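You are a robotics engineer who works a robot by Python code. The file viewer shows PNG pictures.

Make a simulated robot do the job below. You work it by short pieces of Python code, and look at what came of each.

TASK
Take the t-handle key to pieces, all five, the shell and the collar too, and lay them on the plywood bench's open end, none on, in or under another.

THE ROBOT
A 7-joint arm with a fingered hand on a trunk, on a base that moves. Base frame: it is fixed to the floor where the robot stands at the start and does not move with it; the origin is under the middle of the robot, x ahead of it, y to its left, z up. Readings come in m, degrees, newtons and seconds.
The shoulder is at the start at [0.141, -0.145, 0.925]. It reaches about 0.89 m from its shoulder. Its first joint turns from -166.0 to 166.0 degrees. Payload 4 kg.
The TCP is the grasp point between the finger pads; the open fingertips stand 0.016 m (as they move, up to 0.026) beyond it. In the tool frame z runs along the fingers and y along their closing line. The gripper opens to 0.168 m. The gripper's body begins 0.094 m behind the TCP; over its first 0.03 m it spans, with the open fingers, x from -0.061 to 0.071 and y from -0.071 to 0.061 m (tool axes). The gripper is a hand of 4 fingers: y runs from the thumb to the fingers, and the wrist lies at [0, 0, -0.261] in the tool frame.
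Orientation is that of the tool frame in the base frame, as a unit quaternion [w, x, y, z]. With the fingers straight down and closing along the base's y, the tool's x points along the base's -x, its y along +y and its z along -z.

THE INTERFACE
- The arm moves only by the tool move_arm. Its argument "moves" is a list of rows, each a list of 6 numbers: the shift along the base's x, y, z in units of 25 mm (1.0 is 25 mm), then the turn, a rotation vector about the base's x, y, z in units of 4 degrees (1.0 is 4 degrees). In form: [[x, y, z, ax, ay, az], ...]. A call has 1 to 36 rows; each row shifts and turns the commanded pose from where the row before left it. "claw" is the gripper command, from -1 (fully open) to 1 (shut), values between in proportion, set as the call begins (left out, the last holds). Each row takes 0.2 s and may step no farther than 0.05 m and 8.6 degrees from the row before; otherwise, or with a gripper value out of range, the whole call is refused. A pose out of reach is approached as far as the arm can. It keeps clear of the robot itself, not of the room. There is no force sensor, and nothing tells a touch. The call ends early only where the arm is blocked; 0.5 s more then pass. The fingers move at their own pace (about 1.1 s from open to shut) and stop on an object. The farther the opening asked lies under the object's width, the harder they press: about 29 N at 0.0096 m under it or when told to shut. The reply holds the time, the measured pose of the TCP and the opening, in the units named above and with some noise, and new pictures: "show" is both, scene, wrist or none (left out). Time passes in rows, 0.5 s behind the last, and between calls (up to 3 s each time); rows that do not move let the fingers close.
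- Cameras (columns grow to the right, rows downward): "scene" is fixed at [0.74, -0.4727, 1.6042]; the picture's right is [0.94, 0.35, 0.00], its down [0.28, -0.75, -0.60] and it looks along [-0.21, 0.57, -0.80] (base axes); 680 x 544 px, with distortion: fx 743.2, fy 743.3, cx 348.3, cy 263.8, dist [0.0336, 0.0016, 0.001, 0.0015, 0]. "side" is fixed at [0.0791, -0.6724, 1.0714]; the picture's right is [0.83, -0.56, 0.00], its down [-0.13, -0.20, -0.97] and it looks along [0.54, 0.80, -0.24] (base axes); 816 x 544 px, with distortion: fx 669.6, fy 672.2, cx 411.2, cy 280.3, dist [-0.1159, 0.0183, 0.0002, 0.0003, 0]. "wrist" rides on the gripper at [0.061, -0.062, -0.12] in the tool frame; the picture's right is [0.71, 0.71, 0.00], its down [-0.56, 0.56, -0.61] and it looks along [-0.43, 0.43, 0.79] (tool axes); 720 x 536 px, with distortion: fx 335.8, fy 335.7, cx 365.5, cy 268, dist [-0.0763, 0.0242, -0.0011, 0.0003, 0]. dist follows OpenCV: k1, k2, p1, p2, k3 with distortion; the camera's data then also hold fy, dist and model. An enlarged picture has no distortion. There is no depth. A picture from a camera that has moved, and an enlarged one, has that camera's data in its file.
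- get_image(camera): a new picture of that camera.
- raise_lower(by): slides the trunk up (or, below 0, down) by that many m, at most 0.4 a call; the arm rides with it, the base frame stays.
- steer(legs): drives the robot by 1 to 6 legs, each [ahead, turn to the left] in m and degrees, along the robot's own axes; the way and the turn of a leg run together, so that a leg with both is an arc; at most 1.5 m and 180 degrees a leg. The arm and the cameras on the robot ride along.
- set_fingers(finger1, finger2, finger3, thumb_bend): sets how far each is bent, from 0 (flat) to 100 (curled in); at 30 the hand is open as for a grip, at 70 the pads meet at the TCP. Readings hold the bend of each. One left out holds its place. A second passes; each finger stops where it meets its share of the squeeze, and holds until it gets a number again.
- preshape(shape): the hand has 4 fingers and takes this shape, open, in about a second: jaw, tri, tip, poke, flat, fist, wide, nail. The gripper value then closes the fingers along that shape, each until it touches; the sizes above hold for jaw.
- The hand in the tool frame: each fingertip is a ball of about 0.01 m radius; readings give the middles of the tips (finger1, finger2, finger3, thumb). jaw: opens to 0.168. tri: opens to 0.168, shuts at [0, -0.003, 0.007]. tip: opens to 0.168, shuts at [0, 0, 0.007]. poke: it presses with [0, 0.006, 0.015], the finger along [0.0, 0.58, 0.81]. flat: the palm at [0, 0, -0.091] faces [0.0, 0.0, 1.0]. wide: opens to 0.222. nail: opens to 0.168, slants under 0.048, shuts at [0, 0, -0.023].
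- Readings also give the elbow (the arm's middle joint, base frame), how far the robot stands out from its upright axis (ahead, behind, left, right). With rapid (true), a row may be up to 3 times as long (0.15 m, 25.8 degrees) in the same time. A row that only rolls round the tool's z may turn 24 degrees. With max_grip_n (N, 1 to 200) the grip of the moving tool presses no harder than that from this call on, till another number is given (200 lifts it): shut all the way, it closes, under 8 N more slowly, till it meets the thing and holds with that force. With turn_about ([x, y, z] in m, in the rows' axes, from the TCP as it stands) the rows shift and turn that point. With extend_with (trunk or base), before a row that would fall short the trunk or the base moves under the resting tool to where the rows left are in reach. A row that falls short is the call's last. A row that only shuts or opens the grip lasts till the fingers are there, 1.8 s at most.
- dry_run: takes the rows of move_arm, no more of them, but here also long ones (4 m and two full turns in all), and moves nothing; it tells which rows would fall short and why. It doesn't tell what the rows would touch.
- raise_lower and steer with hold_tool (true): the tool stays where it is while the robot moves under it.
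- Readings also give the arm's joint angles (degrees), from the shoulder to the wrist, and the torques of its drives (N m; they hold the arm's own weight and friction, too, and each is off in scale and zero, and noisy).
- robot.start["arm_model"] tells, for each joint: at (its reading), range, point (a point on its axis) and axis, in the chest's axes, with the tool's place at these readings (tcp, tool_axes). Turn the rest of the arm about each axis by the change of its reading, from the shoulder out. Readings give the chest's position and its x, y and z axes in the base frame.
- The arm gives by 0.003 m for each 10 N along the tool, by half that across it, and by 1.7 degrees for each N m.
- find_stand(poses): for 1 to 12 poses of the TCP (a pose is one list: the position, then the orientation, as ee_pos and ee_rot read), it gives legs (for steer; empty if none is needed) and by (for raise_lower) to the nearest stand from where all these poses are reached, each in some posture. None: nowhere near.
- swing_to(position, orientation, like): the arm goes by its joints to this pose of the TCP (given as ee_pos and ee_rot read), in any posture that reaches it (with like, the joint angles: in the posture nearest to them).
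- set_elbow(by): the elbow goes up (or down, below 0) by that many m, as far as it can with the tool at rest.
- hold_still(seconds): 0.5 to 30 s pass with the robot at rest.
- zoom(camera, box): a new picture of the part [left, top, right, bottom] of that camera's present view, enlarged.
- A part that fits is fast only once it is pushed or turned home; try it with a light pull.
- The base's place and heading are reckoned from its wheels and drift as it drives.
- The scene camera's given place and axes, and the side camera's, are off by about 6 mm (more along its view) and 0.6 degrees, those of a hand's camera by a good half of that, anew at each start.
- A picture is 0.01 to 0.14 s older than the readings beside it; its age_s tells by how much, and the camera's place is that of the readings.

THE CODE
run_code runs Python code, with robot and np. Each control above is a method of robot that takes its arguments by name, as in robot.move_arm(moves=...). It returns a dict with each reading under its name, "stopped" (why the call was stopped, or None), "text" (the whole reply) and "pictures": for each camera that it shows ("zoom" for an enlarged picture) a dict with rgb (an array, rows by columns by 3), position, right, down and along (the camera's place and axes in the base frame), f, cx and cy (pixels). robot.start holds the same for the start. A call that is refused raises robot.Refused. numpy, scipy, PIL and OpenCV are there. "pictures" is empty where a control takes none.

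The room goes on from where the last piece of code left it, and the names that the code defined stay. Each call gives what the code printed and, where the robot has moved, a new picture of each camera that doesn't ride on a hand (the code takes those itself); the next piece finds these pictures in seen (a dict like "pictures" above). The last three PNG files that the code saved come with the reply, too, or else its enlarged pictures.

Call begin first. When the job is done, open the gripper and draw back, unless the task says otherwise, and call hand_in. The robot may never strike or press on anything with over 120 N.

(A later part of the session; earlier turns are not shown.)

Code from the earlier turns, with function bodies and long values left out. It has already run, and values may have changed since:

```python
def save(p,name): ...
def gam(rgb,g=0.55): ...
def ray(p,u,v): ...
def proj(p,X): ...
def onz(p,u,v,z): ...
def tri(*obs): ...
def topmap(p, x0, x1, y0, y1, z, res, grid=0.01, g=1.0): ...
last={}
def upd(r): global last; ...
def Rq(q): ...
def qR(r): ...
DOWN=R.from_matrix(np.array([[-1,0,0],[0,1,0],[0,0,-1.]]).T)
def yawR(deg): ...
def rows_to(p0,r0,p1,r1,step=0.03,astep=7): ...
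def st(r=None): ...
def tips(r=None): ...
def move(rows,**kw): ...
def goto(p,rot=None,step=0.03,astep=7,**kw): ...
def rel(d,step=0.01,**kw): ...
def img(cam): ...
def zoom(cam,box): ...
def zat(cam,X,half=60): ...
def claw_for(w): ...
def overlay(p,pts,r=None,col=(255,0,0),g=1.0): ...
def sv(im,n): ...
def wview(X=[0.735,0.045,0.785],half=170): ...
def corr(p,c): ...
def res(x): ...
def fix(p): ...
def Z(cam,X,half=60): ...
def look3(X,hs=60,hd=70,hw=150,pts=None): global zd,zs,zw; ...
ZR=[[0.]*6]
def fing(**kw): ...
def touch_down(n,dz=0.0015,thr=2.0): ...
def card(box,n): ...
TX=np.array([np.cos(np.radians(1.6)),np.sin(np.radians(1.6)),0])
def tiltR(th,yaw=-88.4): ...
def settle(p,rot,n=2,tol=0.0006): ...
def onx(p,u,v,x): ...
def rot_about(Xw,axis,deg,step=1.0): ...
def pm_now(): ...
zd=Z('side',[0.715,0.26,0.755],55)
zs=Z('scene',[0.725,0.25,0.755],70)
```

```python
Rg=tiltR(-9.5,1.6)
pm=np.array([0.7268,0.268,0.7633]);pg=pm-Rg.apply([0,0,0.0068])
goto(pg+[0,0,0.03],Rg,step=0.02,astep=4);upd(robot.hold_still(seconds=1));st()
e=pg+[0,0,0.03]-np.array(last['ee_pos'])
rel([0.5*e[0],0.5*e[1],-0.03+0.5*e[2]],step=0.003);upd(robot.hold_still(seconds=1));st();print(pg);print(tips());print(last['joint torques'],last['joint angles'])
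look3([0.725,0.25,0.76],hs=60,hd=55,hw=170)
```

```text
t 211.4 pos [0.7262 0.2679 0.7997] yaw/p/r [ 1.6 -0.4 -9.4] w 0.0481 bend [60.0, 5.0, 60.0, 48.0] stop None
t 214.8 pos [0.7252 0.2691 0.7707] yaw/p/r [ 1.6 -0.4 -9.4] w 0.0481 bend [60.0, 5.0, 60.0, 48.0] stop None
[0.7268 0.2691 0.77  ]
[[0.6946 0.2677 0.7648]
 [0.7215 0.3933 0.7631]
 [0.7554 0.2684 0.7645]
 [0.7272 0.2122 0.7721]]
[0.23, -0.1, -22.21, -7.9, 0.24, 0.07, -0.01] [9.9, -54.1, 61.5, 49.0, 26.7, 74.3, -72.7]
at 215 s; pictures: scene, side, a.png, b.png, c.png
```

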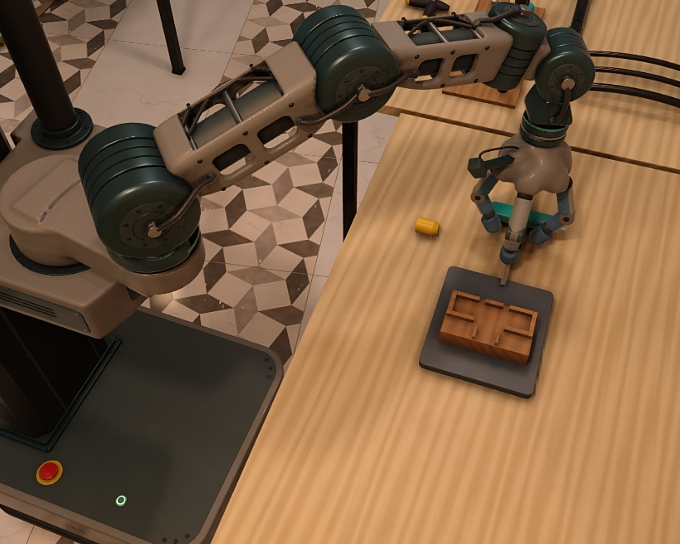

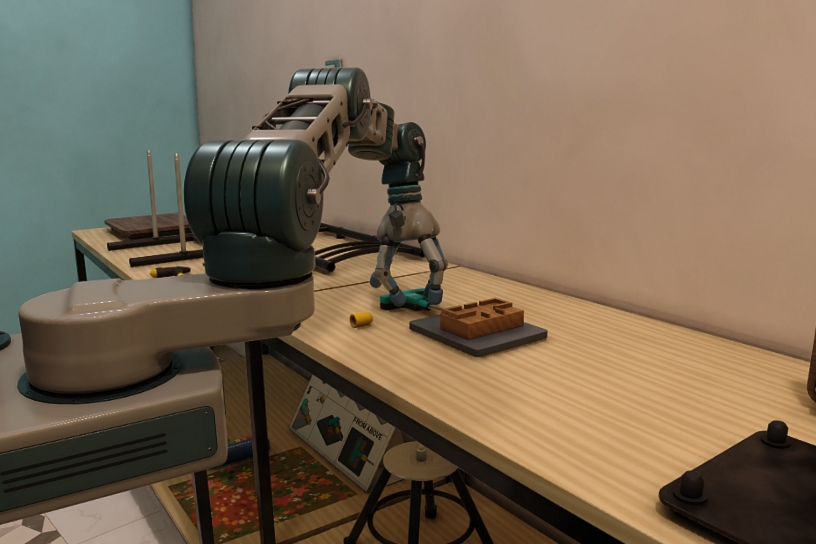

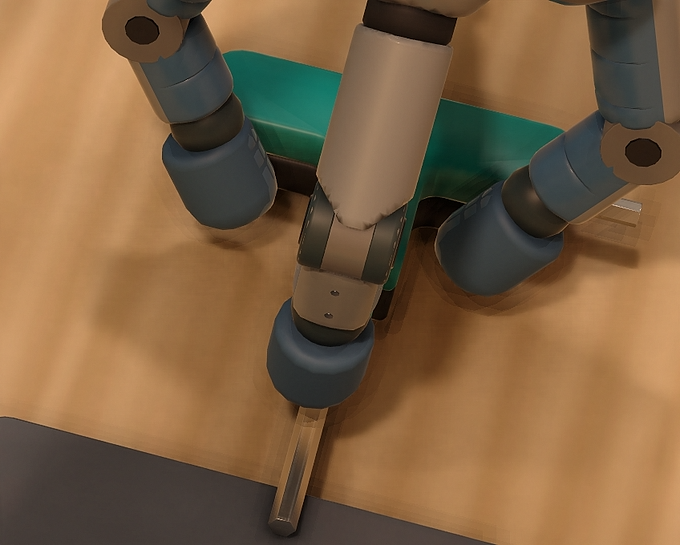

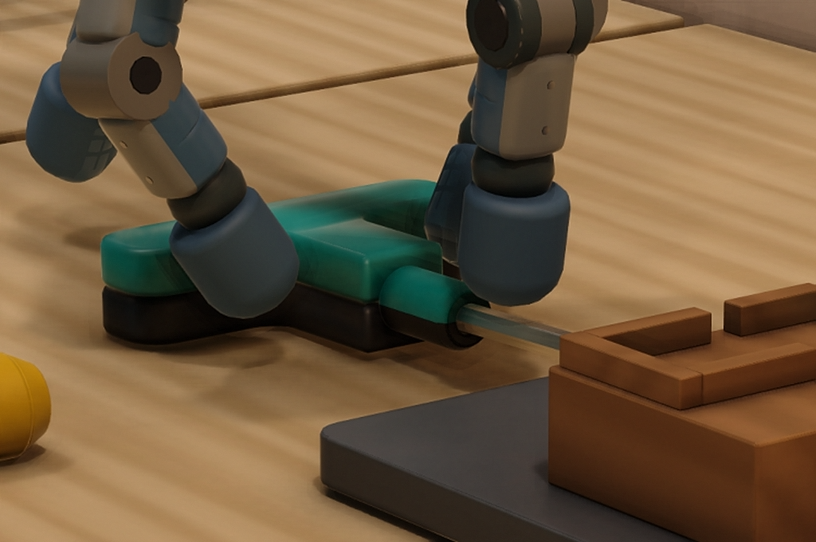

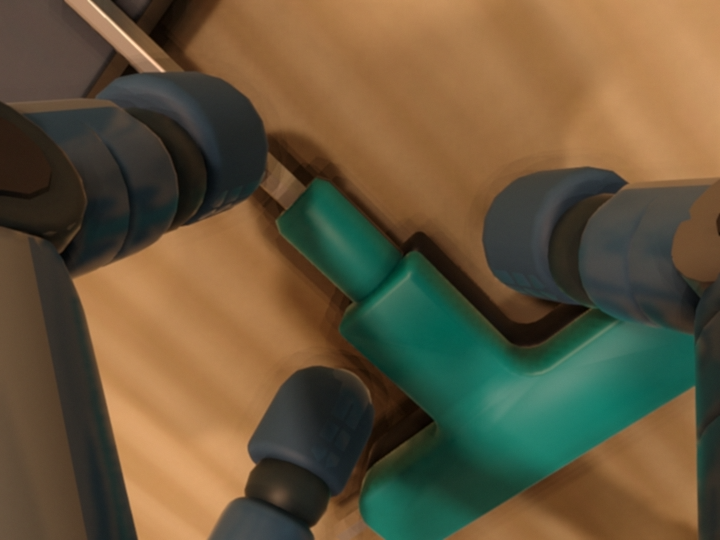

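```python
rel([0.0018,0,-0.0012],step=0.001);upd(robot.hold_still(seconds=1));st()
fing(finger1=63.5,finger3=63.5)
fing(finger1=65,finger3=65);print(tips())
fing(finger1=67,finger3=67);upd(robot.hold_still(seconds=1));st();print(tips());print(last['joint torques'])
look3([0.725,0.25,0.76],hs=60,hd=55,hw=170)
```

```text
t 216.8 pos [0.7278 0.2691 0.7689] yaw/p/r [ 1.6 -0.4 -9.4] w 0.0481 bend [60.0, 5.0, 60.0, 48.0] stop None
t 217.7 pos [0.7278 0.2691 0.7688] yaw/p/r [ 1.6 -0.4 -9.4] w 0.0457 bend [63.0, 5.0, 63.0, 48.0] stop None
t 219.0 pos [0.7269 0.2683 0.7692] yaw/p/r [ 1.6 -0.4 -9.4] w 0.044 bend [65.0, 5.0, 65.0, 48.0] stop None
[[0.7065 0.2667 0.7614]
 [0.7232 0.3925 0.7616]
 [0.7472 0.268  0.7617]
 [0.7289 0.2114 0.7706]]
t 220.4 pos [0.7269 0.2684 0.7696] yaw/p/r [ 1.6 -0.4 -9.4] w 0.0441 bend [65.0, 5.0, 64.0, 48.0] stop None
t 221.4 pos [0.7271 0.2683 0.7697] yaw/p/r [ 1.5 -0.5 -9.4] w 0.044 bend [65.0, 5.0, 65.0, 48.0] stop None
[[0.7083 0.2664 0.7606]
 [0.7237 0.3925 0.7621]
 [0.746  0.2674 0.7626]
 [0.729  0.2114 0.7711]]
[0.0, 0.25, -20.49, -7.07, 0.24, 0.13, -0.02]
at 221 s; pictures: scene, side, a.png, b.png, c.png
```

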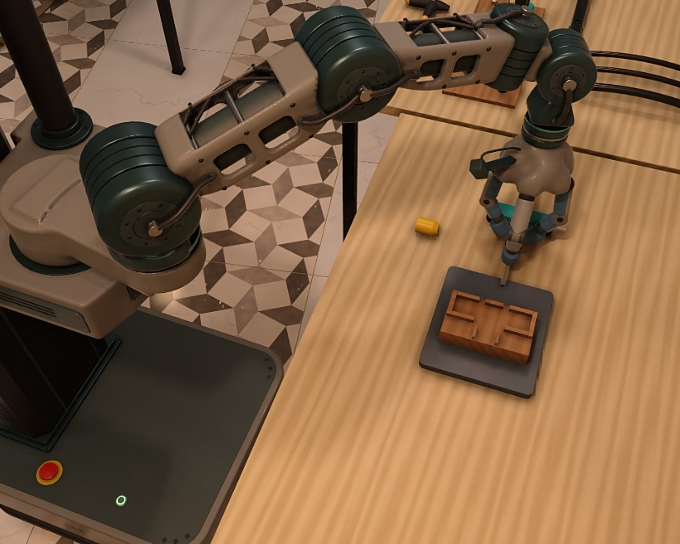

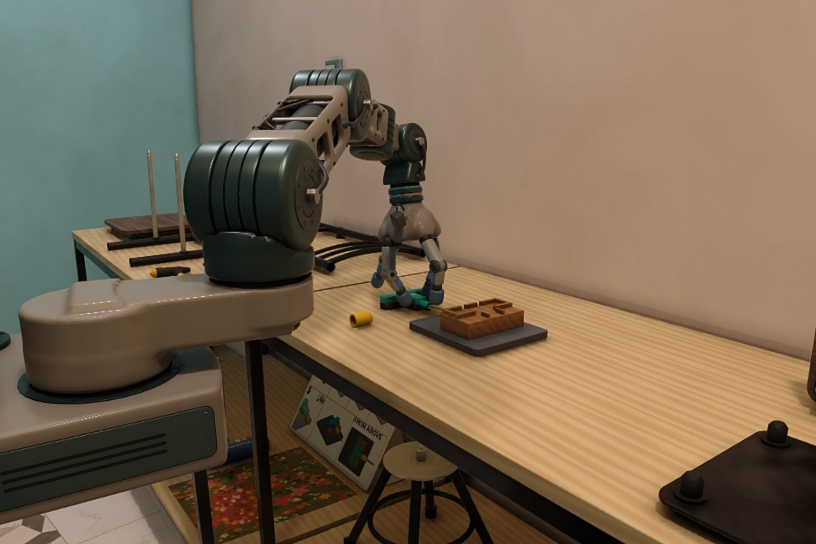

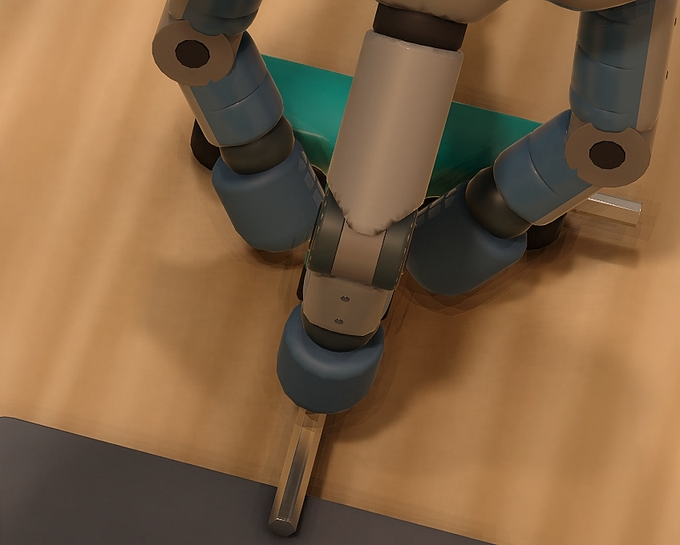

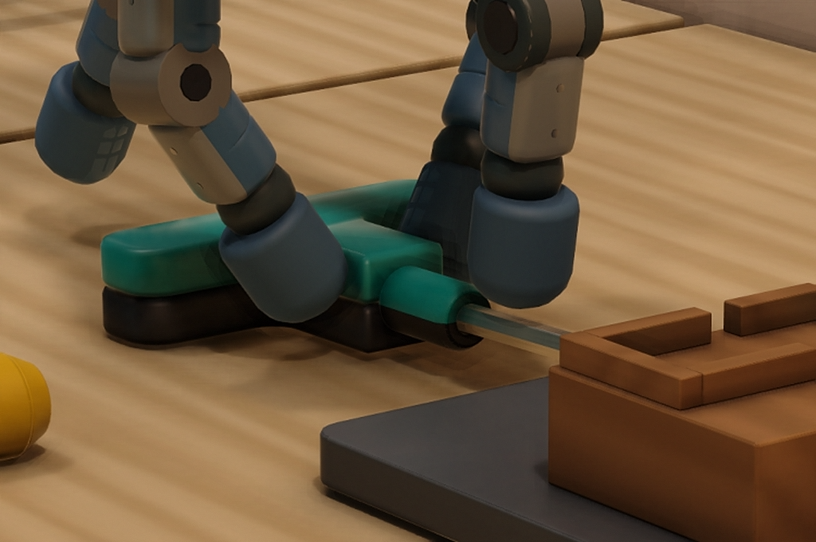

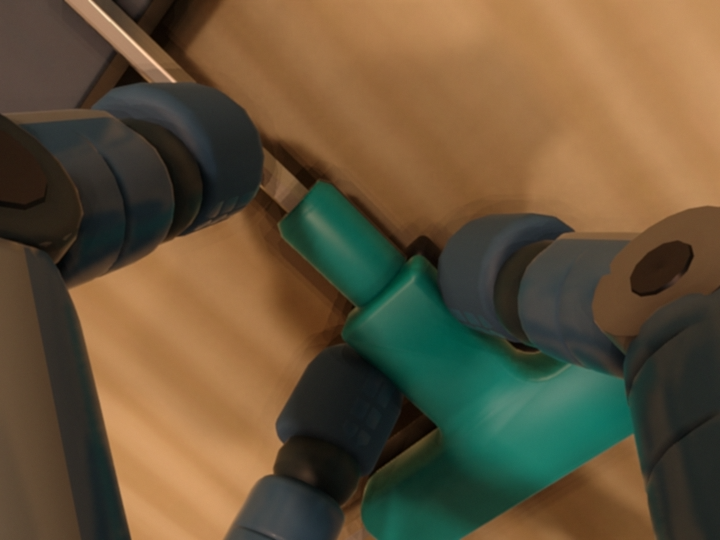

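```python
def piv():
    t=tips();pmid=(t[0]+t[2])/2
    return pmid+0.35*(t[3]-pmid)
def rep():
    t=tips();e=(Rq(last['ee_rot'])*DOWN.inv()).as_euler('zyx',degrees=True)
    print(np.array(last['ee_pos']),round(e[2],1),last['bend'],last['joint torques'][:6],'z',t[[0,2,3],2],'x',t[[0,2],0],'ythumb',round(t[3,1],4))
for i in range(5):
    rot_about(piv(),TX,1.0,step=0.5);rep()
    if last['joint torques'][2]>-15: break
look3([0.725,0.25,0.76],hs=60,hd=55,hw=170)
```

```text
[0.7273 0.2692 0.7693] -8.6 [65.0, 5.0, 65.0, 48.0] [0.51, -0.31, -21.47, -8.03, 0.18, 0.05] z [0.761  0.7622 0.7699] x [0.708  0.7462] ythumb 0.2123
[0.7288 0.268  0.7702] -7.7 [65.0, 5.0, 65.0, 48.0] [0.34, -0.35, -22.33, -7.37, 0.16, 0.09] z [0.7621 0.763  0.7699] x [0.7094 0.7476] ythumb 0.2111
[0.7292 0.2677 0.7687] -6.6 [65.0, 5.0, 65.0, 48.0] [-0.12, 0.18, -22.94, -8.94, 0.1, 0.13] z [0.7604 0.7616 0.7674] x [0.7099 0.7481] ythumb 0.2108
[0.7269 0.2696 0.7699] -5.7 [65.0, 5.0, 65.0, 48.0] [0.72, 0.19, -22.13, -8.41, 0.09, 0.03] z [0.7617 0.7627 0.769 ] x [0.7075 0.7457] ythumb 0.2143
[0.7276 0.2691 0.7721] -4.8 [65.0, 5.0, 65.0, 49.0] [0.01, 0.28, -21.58, -7.28, 0.1, 0.04] z [0.7622 0.7623 0.769 ] x [0.7079 0.7482] ythumb 0.2128
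at 226 s; pictures: scene, side, a.png, b.png, c.png
```

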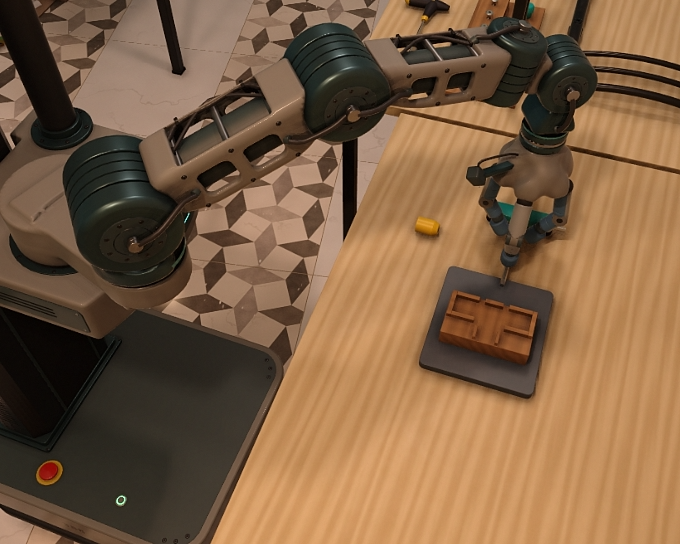

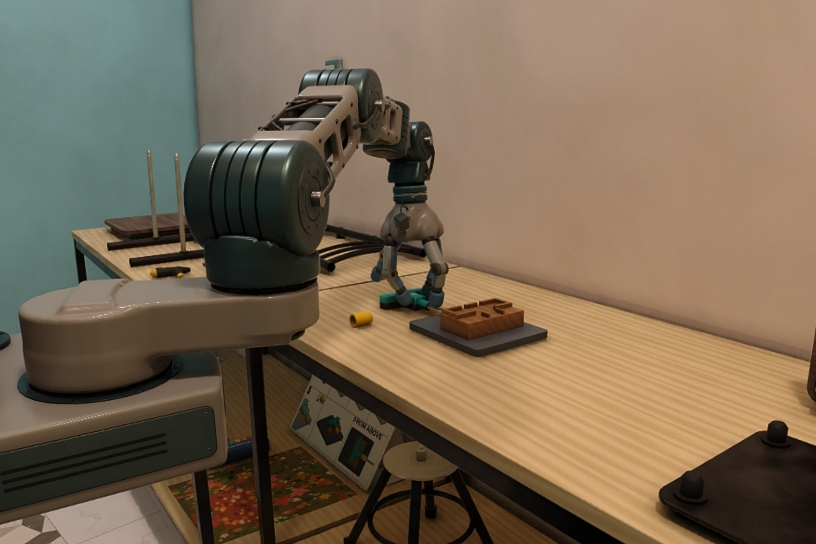

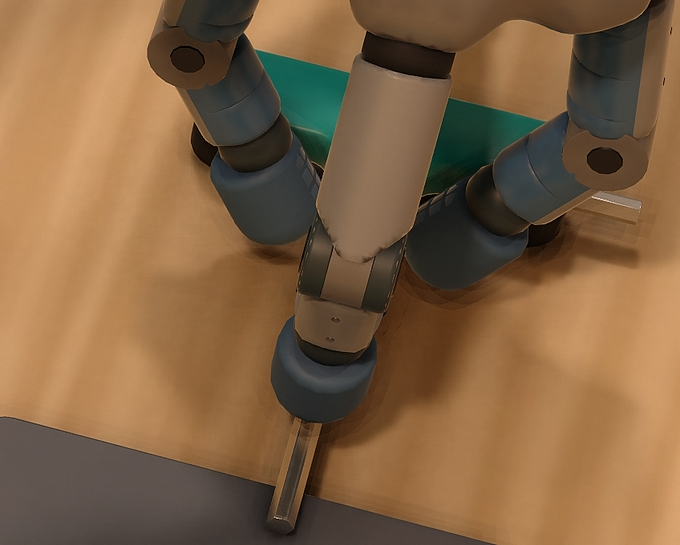

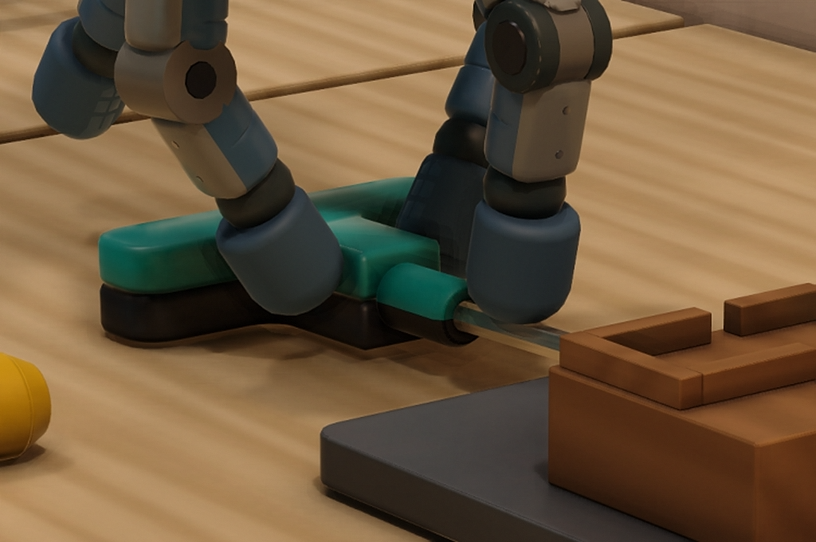

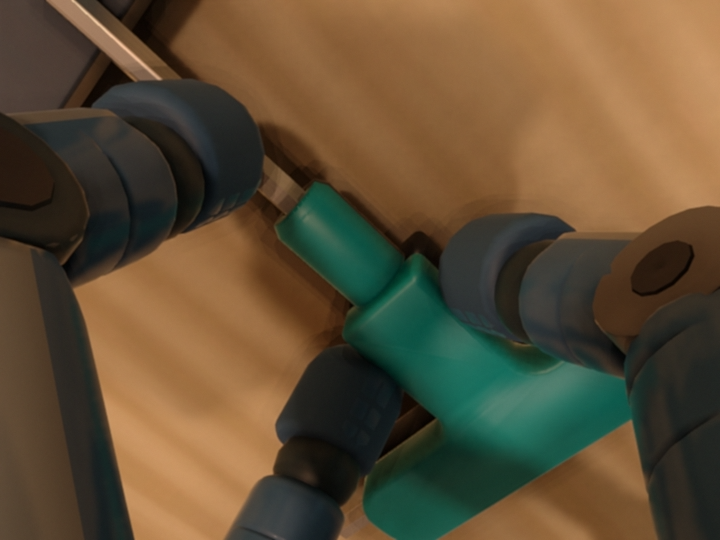

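```python
def piv(k=0.15):
    t=tips();pmid=(t[0]+t[2])/2
    return pmid+k*(t[3]-pmid)
for i in range(4):
    rot_about(piv(),TX,1.0,step=0.5);rep()
    if last['joint torques'][2]>-16: break
look3([0.725,0.25,0.76],hs=60,hd=55,hw=170)
```

```text
[0.7277 0.269  0.7731] -3.7 [64.0, 5.0, 66.0, 47.0] [-0.25, 0.12, -21.88, -7.81, 0.09, 0.05] z [0.765  0.7653 0.7706] x [0.7074 0.746 ] ythumb 0.2123
[0.7273 0.269  0.7733] -3.3 [65.0, 5.0, 65.0, 48.0] [0.2, -0.63, -20.35, -7.05, -0.17, -0.11] z [0.7637 0.7647 0.7693] x [0.7087 0.747 ] ythumb 0.2131
[0.7259 0.2683 0.7739] -2.4 [64.0, 5.0, 65.0, 48.0] [0.81, -0.04, -19.61, -6.76, -0.06, -0.04] z [0.7652 0.7661 0.7699] x [0.7066 0.7448] ythumb 0.2141
[0.7257 0.2682 0.7742] -0.9 [65.0, 5.0, 65.0, 46.0] [0.12, 0.52, -19.62, -6.89, 0.16, -0.02] z [0.7663 0.7664 0.7699] x [0.7062 0.7446] ythumb 0.2125
at 230 s; pictures: scene, side, a.png, b.png, c.png
```

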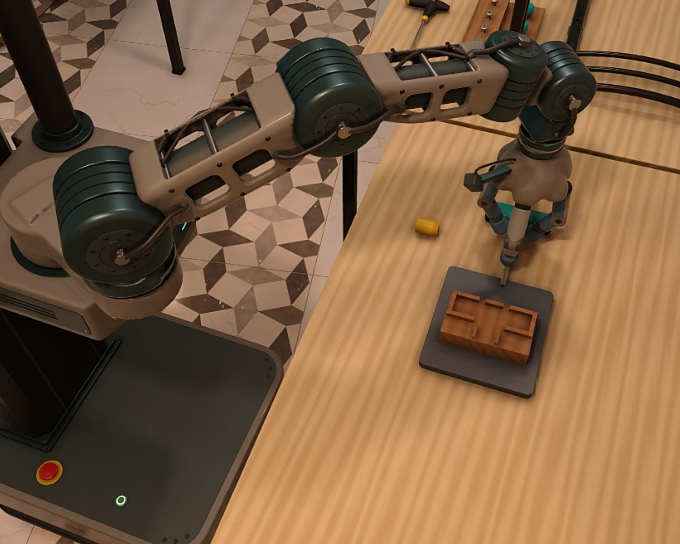

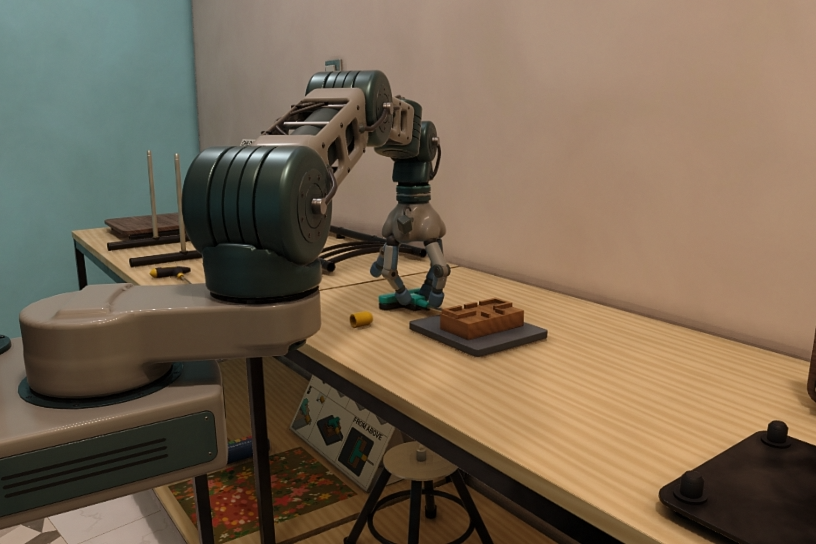

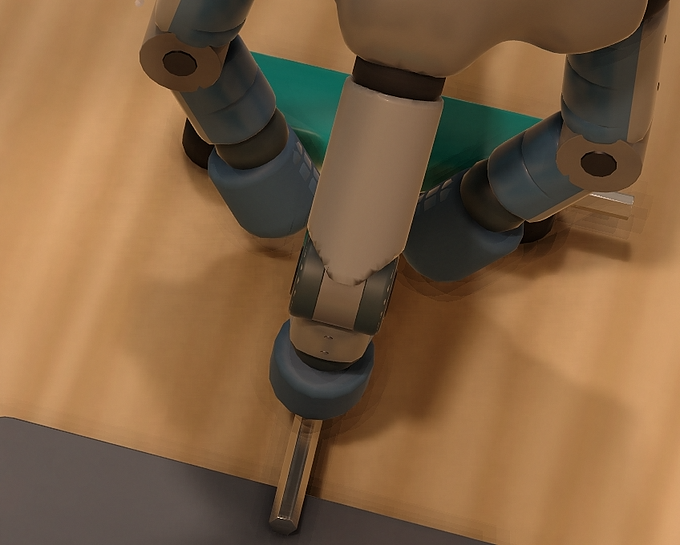

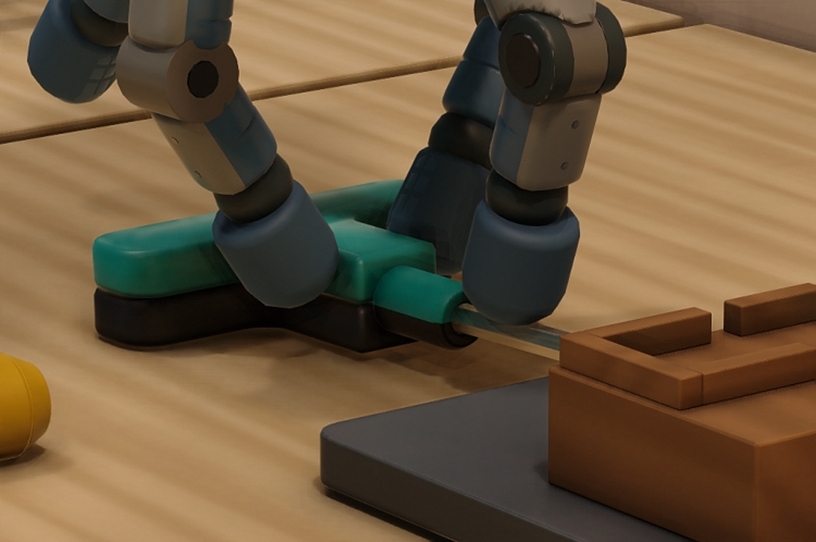

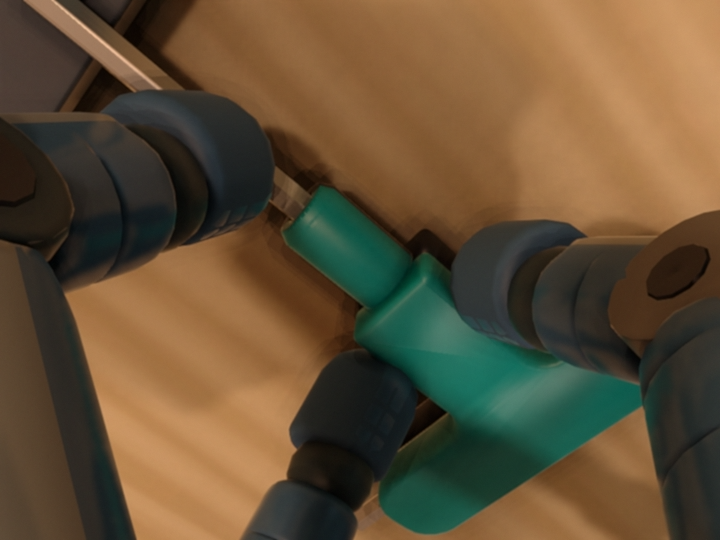

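```python
def avg(n=5):
    T=[];Q=[]
    for i in range(n):
        upd(robot.hold_still(seconds=0.5));T.append(tips());Q.append(last['joint torques'])
    T=np.mean(T,0);print('tips',T.tolist() and T,'\n gap13',round(np.linalg.norm(T[0]-T[2]),4),'gap2t',round(np.linalg.norm(T[1]-T[3]),4),last['bend'],np.mean(Q,0).round(2));return T
avg(3)
fing(finger1=62,finger3=62)
Rg=tiltR(-9.0,1.6)
pm=np.array([0.7255,0.268,0.7625]);pg=pm-Rg.apply([0,0,0.0068])
rot_about(piv(1.0),TX,-3,step=1)
goto(pg+[0,0,0.002],Rg,step=0.003,astep=1.5);upd(robot.hold_still(seconds=1));st();print(pg)
T=avg(2)
look3([0.725,0.25,0.76],hs=60,hd=55,hw=170)
```

```text
tips [[0.7069 0.2693 0.7675]
 [0.7225 0.394  0.7862]
 [0.7454 0.2705 0.7676]
 [0.728  0.2149 0.7695]] 
 gap13 0.0385 gap2t 0.1799 [65.0, 5.0, 65.0, 48.0] [  0.68   0.13 -17.49  -5.65   0.06  -0.17   0.03]
t 232.5 pos [0.7254 0.2701 0.7731] yaw/p/r [ 1.7 -0.4 -1. ] w 0.0464 bend [62.0, 5.0, 62.0, 47.0] stop None
t 236.3 pos [0.727  0.2707 0.7729] yaw/p/r [ 1.5 -0.5 -8.6] w 0.0466 bend [62.0, 5.0, 62.0, 48.0] stop None
[0.7255 0.2691 0.7692]
tips [[0.7007 0.2684 0.7668]
 [0.7235 0.395  0.767 ]
 [0.7535 0.2711 0.7668]
 [0.7283 0.214  0.7746]] 
 gap13 0.0528 gap2t 0.1813 [62.0, 5.0, 62.0, 48.0] [  0.2   -0.08 -22.2   -8.02   0.2    0.06  -0.  ]
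at 237 s; pictures: scene, side, a.png, b.png, c.png
```

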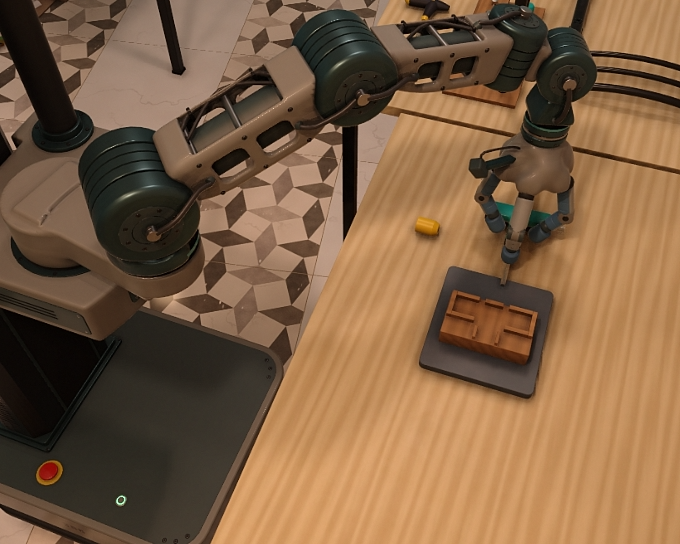

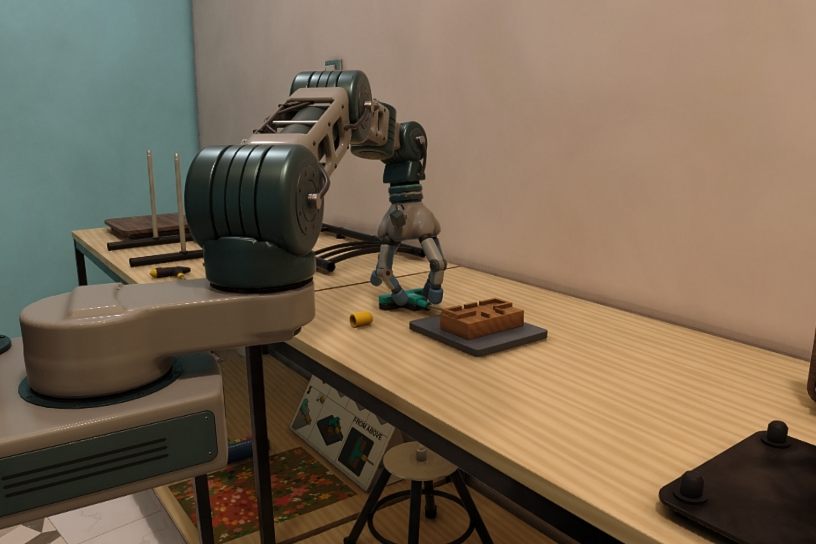

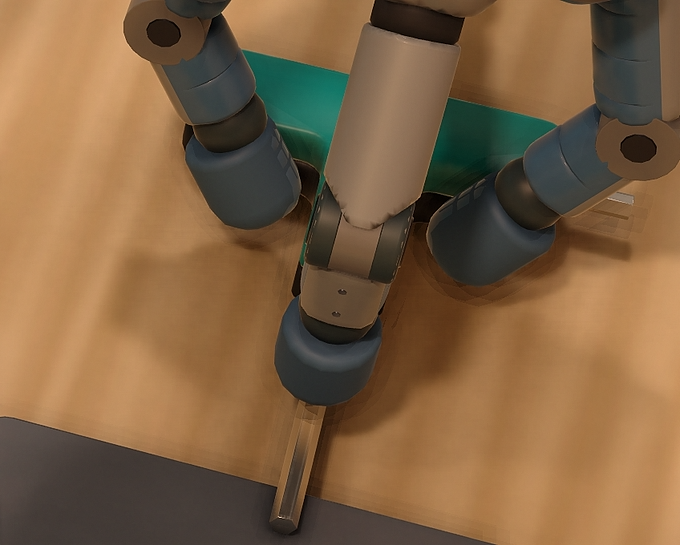

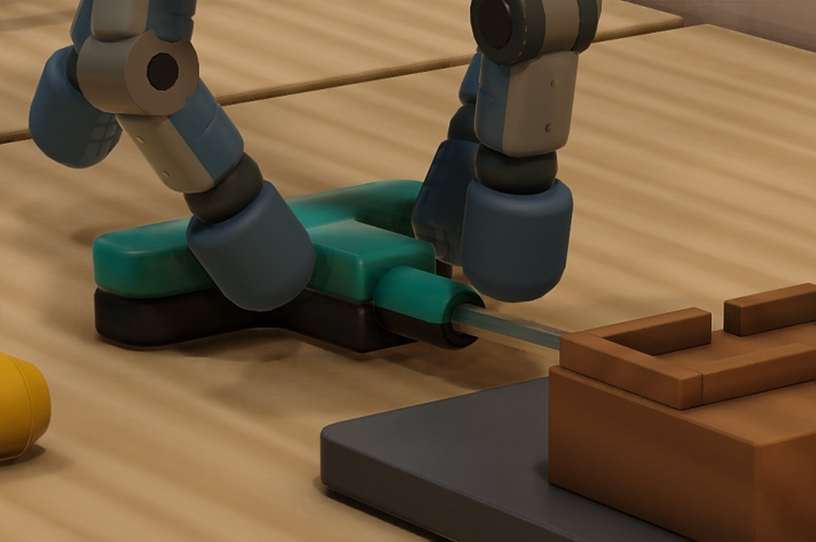

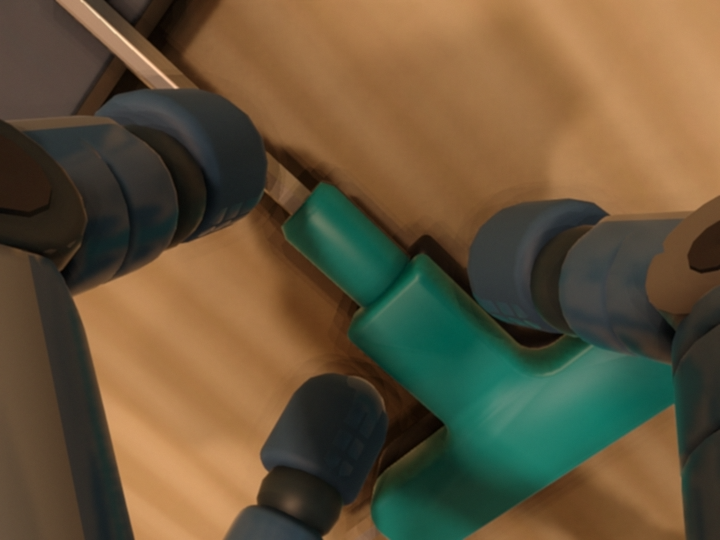

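```python
rel([-0.0008,-0.0015,-0.0015],step=0.001);upd(robot.hold_still(seconds=1));st()
fing(finger1=64,finger3=64)
fing(finger1=80,finger3=80)
T=avg(4)
zd=Z('side',[0.715,0.26,0.76],45);save(zd,'a.png')
```

```text
t 239.1 pos [0.7256 0.2706 0.77  ] yaw/p/r [ 1.5 -0.5 -8.6] w 0.0466 bend [62.0, 5.0, 62.0, 48.0] stop None
t 240.0 pos [0.7255 0.2706 0.77  ] yaw/p/r [ 1.5 -0.5 -8.6] w 0.0453 bend [64.0, 5.0, 64.0, 48.0] stop None
t 240.9 pos [0.7255 0.2706 0.7696] yaw/p/r [ 1.5 -0.3 -8.6] w 0.044 bend [66.0, 5.0, 66.0, 48.0] stop None
tips [[0.7067 0.2696 0.7639]
 [0.7222 0.3949 0.7638]
 [0.7451 0.2702 0.7647]
 [0.727  0.2138 0.7714]] 
 gap13 0.0384 gap2t 0.1813 [66.0, 5.0, 66.0, 48.0] [  0.28  -0.06 -22.85  -8.33   0.23   0.06   0.  ]
at 243 s; pictures: scene, side, a.png
```

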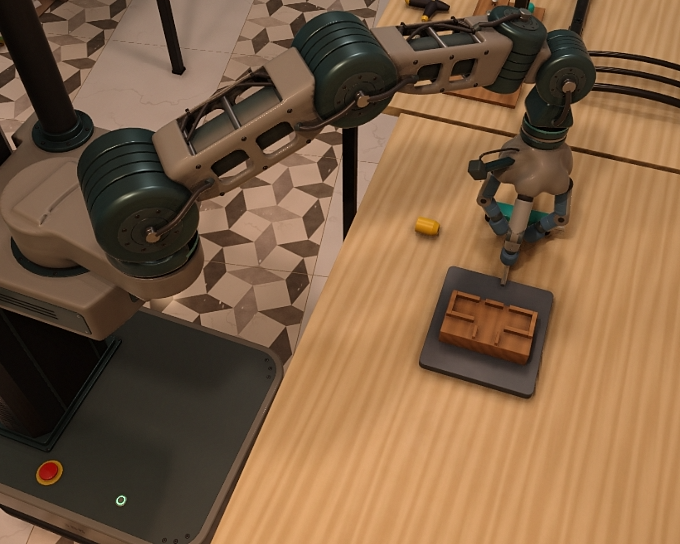

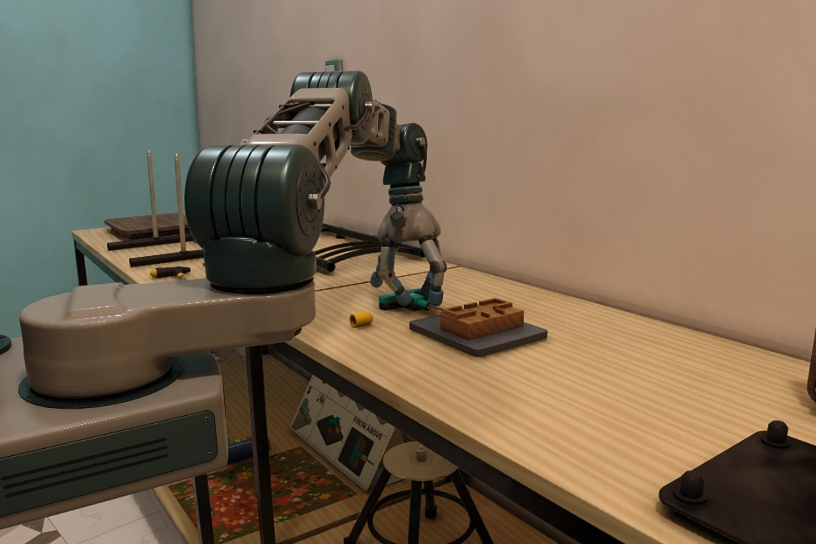

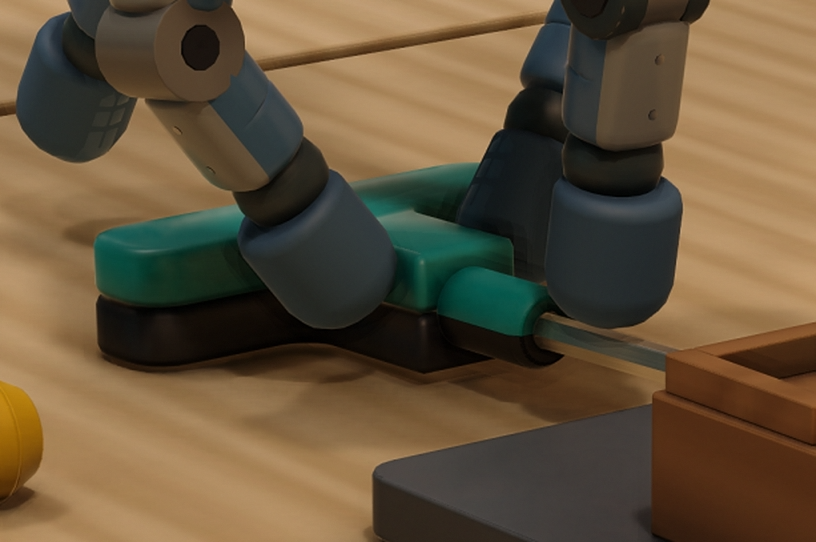

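```python
fing(thumb_bend=25)
for i in range(6):
    rel([0,0,-0.001],step=0.001);upd(robot.hold_still(seconds=0.5));rep()
    if last['joint torques'][2]>-17: break
T=avg(4)
zd=Z('side',[0.715,0.26,0.76],45);save(zd,'a.png')
T=avg(6)
zd=Z('side',[0.715,0.26,0.76],45);save(zd,'b.png')
```

```text
t 244.1 pos [0.7256 0.2706 0.7697] yaw/p/r [ 1.5 -0.3 -8.6] w 0.0831 bend [66.0, 5.0, 66.0, 26.0] stop None
[0.7256 0.2706 0.7696] -8.6 [66.0, 5.0, 66.0, 27.0] [0.3, -0.12, -22.83, -8.3, 0.22, 0.06] z [0.7638 0.7646 0.7791] x [0.7067 0.7451] ythumb 0.1741
[0.7265 0.2688 0.7681] -8.6 [66.0, 5.0, 66.0, 27.0] [0.11, -0.11, -22.39, -8.06, 0.2, 0.04] z [0.7623 0.7631 0.7776] x [0.7076 0.746 ] ythumb 0.1723
[0.7265 0.2688 0.7678] -8.6 [66.0, 5.0, 66.0, 27.0] [-0.04, -0.15, -20.98, -7.38, 0.16, 0.02] z [0.7619 0.7629 0.7773] x [0.7076 0.746 ] ythumb 0.1723
[0.7272 0.2686 0.7685] -8.5 [66.0, 5.0, 66.0, 27.0] [-0.08, -0.21, -19.8, -6.71, 0.07, -0.01] z [0.7626 0.7635 0.7778] x [0.7083 0.7467] ythumb 0.172
[0.7272 0.2686 0.7682] -8.5 [66.0, 5.0, 66.0, 27.0] [-0.19, -0.29, -18.6, -6.15, 0.02, -0.03] z [0.7623 0.7633 0.7775] x [0.7083 0.7467] ythumb 0.172
[0.7272 0.2686 0.7681] -8.5 [66.0, 5.0, 66.0, 27.0] [-0.26, -0.29, -18.25, -6.11, 0.01, -0.04] z [0.7622 0.7632 0.7774] x [0.7083 0.7467] ythumb 0.172
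tips [[0.7083 0.2677 0.7622]
 [0.724  0.3929 0.7625]
 [0.7467 0.2682 0.7632]
 [0.7296 0.172  0.7774]] 
 gap13 0.0384 gap2t 0.2214 [66.0, 5.0, 66.0, 27.0] [ -0.26  -0.32 -18.26  -6.06   0.    -0.05   0.  ]
tips [[0.7083 0.2677 0.7622]
 [0.724  0.3929 0.7625]
 [0.7467 0.2682 0.7632]
 [0.7296 0.172  0.7774]] 
 gap13 0.0384 gap2t 0.2214 [66.0, 5.0, 66.0, 27.0] [ -0.25  -0.32 -18.26  -6.07  -0.01  -0.05  -0.01]
at 255 s; pictures: scene, side, a.png, b.png
```

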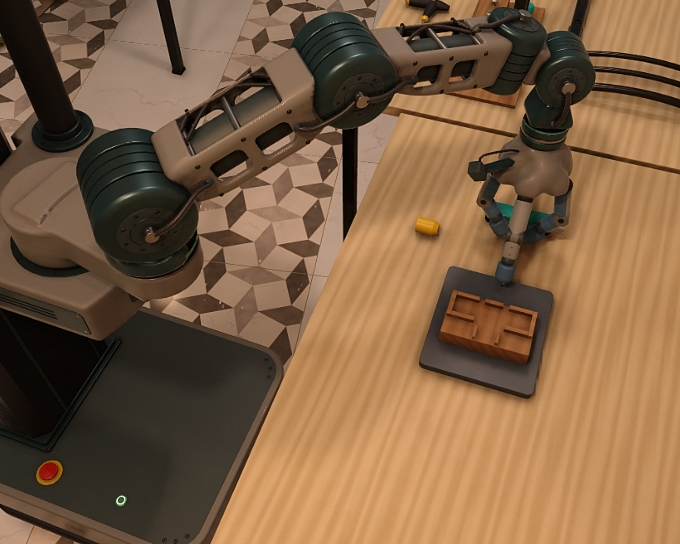

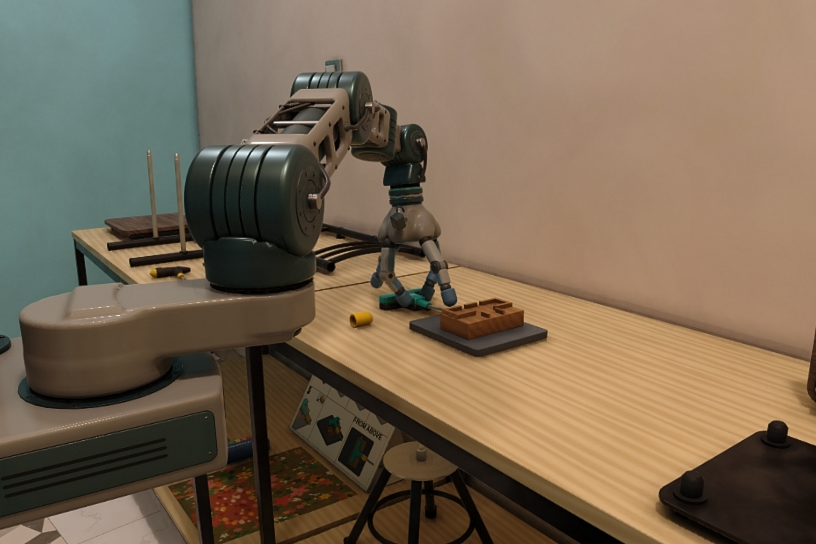

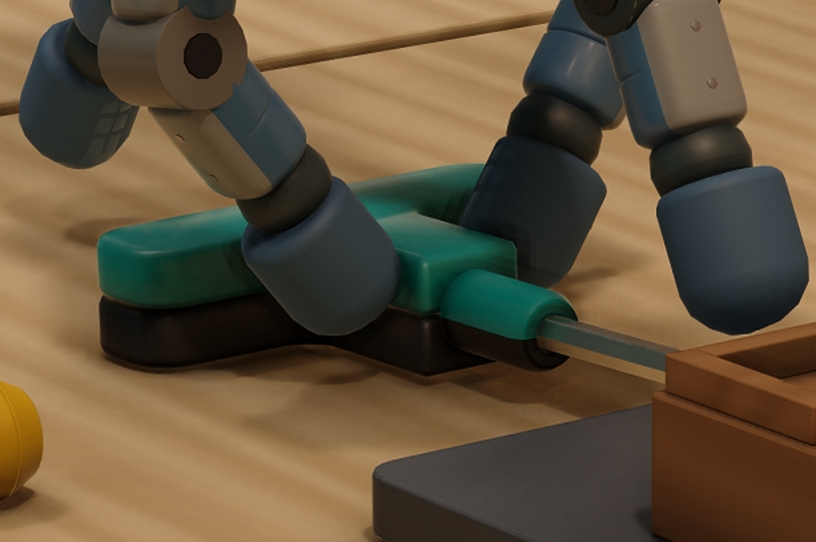

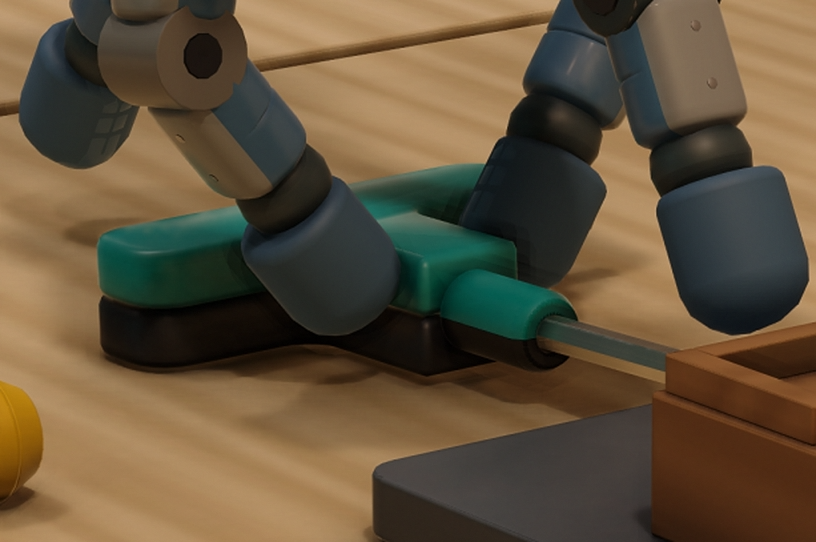

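```python
rel([0,0,0.005],step=0.001);rep()
fing(finger1=61.5,finger3=61.5)
rel([0,0,0.008],step=0.002)
fing(thumb_bend=48);upd(robot.hold_still(seconds=1));rep()
rot_about(piv(0),TX,4.0,step=1);rep()
t=tips();print(t)
rel([0.7284-t[3,0],0.2115-t[3,1],0.772-t[3,2]],step=0.002);upd(robot.hold_still(seconds=0.5));rep()
J0=last['joint torques'][2]
for i in range(8):
    rel([0,0,-0.0015],step=0.0015);upd(robot.hold_still(seconds=0.5));rep()
    if last['joint torques'][2]-J0>7: break
look3([0.725,0.25,0.76],hs=60,hd=50,hw=170)
```

```text
[0.7273 0.2682 0.7689] -8.6 [66.0, 5.0, 66.0, 27.0] [0.97, -0.06, -21.87, -7.6, 0.19, 0.06] z [0.7631 0.7639 0.7784] x [0.7084 0.7468] ythumb 0.1717
t 256.8 pos [0.7263 0.2685 0.7681] yaw/p/r [ 1.5 -0.5 -8.6] w 0.0893 bend [61.0, 5.0, 61.0, 25.0] stop None
t 259.0 pos [0.7272 0.2681 0.7767] yaw/p/r [ 1.5 -0.5 -8.6] w 0.0486 bend [61.0, 5.0, 61.0, 48.0] stop None
[0.7272 0.2681 0.7767] -8.6 [61.0, 5.0, 61.0, 48.0] [0.12, -0.05, -22.15, -8.0, 0.22, 0.07] z [0.7694 0.7712 0.7781] x [0.6987 0.7561] ythumb 0.2113
[0.7258 0.2684 0.7766] -4.9 [61.0, 5.0, 61.0, 48.0] [0.24, 0.12, -22.22, -8.56, 0.06, 0.11] z [0.7694 0.771  0.7744] x [0.6972 0.7547] ythumb 0.2116
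[[0.6972 0.2668 0.7694]
 [0.7224 0.3928 0.7787]
 [0.7547 0.269  0.771 ]
 [0.7277 0.2116 0.7744]]
[0.7275 0.2683 0.7762] -4.9 [61.0, 5.0, 61.0, 48.0] [0.17, -0.09, -22.51, -8.26, 0.14, 0.06] z [0.769  0.7706 0.774 ] x [0.6989 0.7564] ythumb 0.2115
[0.7266 0.2678 0.7748] -4.9 [61.0, 5.0, 61.0, 48.0] [0.21, -0.05, -22.51, -8.17, 0.13, 0.08] z [0.7676 0.7692 0.7726] x [0.698  0.7555] ythumb 0.211
[0.7255 0.2676 0.7716] -4.9 [61.0, 5.0, 61.0, 48.0] [0.24, -0.05, -22.53, -8.33, 0.11, 0.08] z [0.7644 0.766  0.7694] x [0.6969 0.7544] ythumb 0.2108
[0.7274 0.2678 0.7715] -4.9 [61.0, 5.0, 61.0, 48.0] [-0.2, -0.16, -22.38, -7.87, 0.15, 0.03] z [0.7643 0.7659 0.7693] x [0.6988 0.7563] ythumb 0.211
[0.7264 0.2679 0.7714] -5.2 [61.0, 5.0, 61.0, 49.0] [0.06, 0.29, -19.83, -6.17, 0.12, 0.12] z [0.7641 0.7658 0.7691] x [0.6978 0.7553] ythumb 0.2116
[0.7267 0.2674 0.7731] -5.7 [61.0, 5.0, 61.0, 51.0] [-0.62, -0.03, -17.28, -5.39, -0.12, -0.19] z [0.7658 0.7675 0.7697] x [0.6981 0.7556] ythumb 0.2115
[0.7273 0.2662 0.7728] -5.7 [61.0, 5.0, 61.0, 51.0] [0.0, -0.88, -16.38, -4.89, -0.25, -0.08] z [0.7654 0.7673 0.7695] x [0.6988 0.7562] ythumb 0.2118
[0.7278 0.265  0.7726] -6.1 [61.0, 5.0, 61.0, 53.0] [-1.34, -1.43, -13.36, -4.73, -0.68, -0.51] z [0.7652 0.7672 0.7684] x [0.6993 0.7567] ythumb 0.2144
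at 271 s; pictures: scene, side, a.png, b.png, c.png
```

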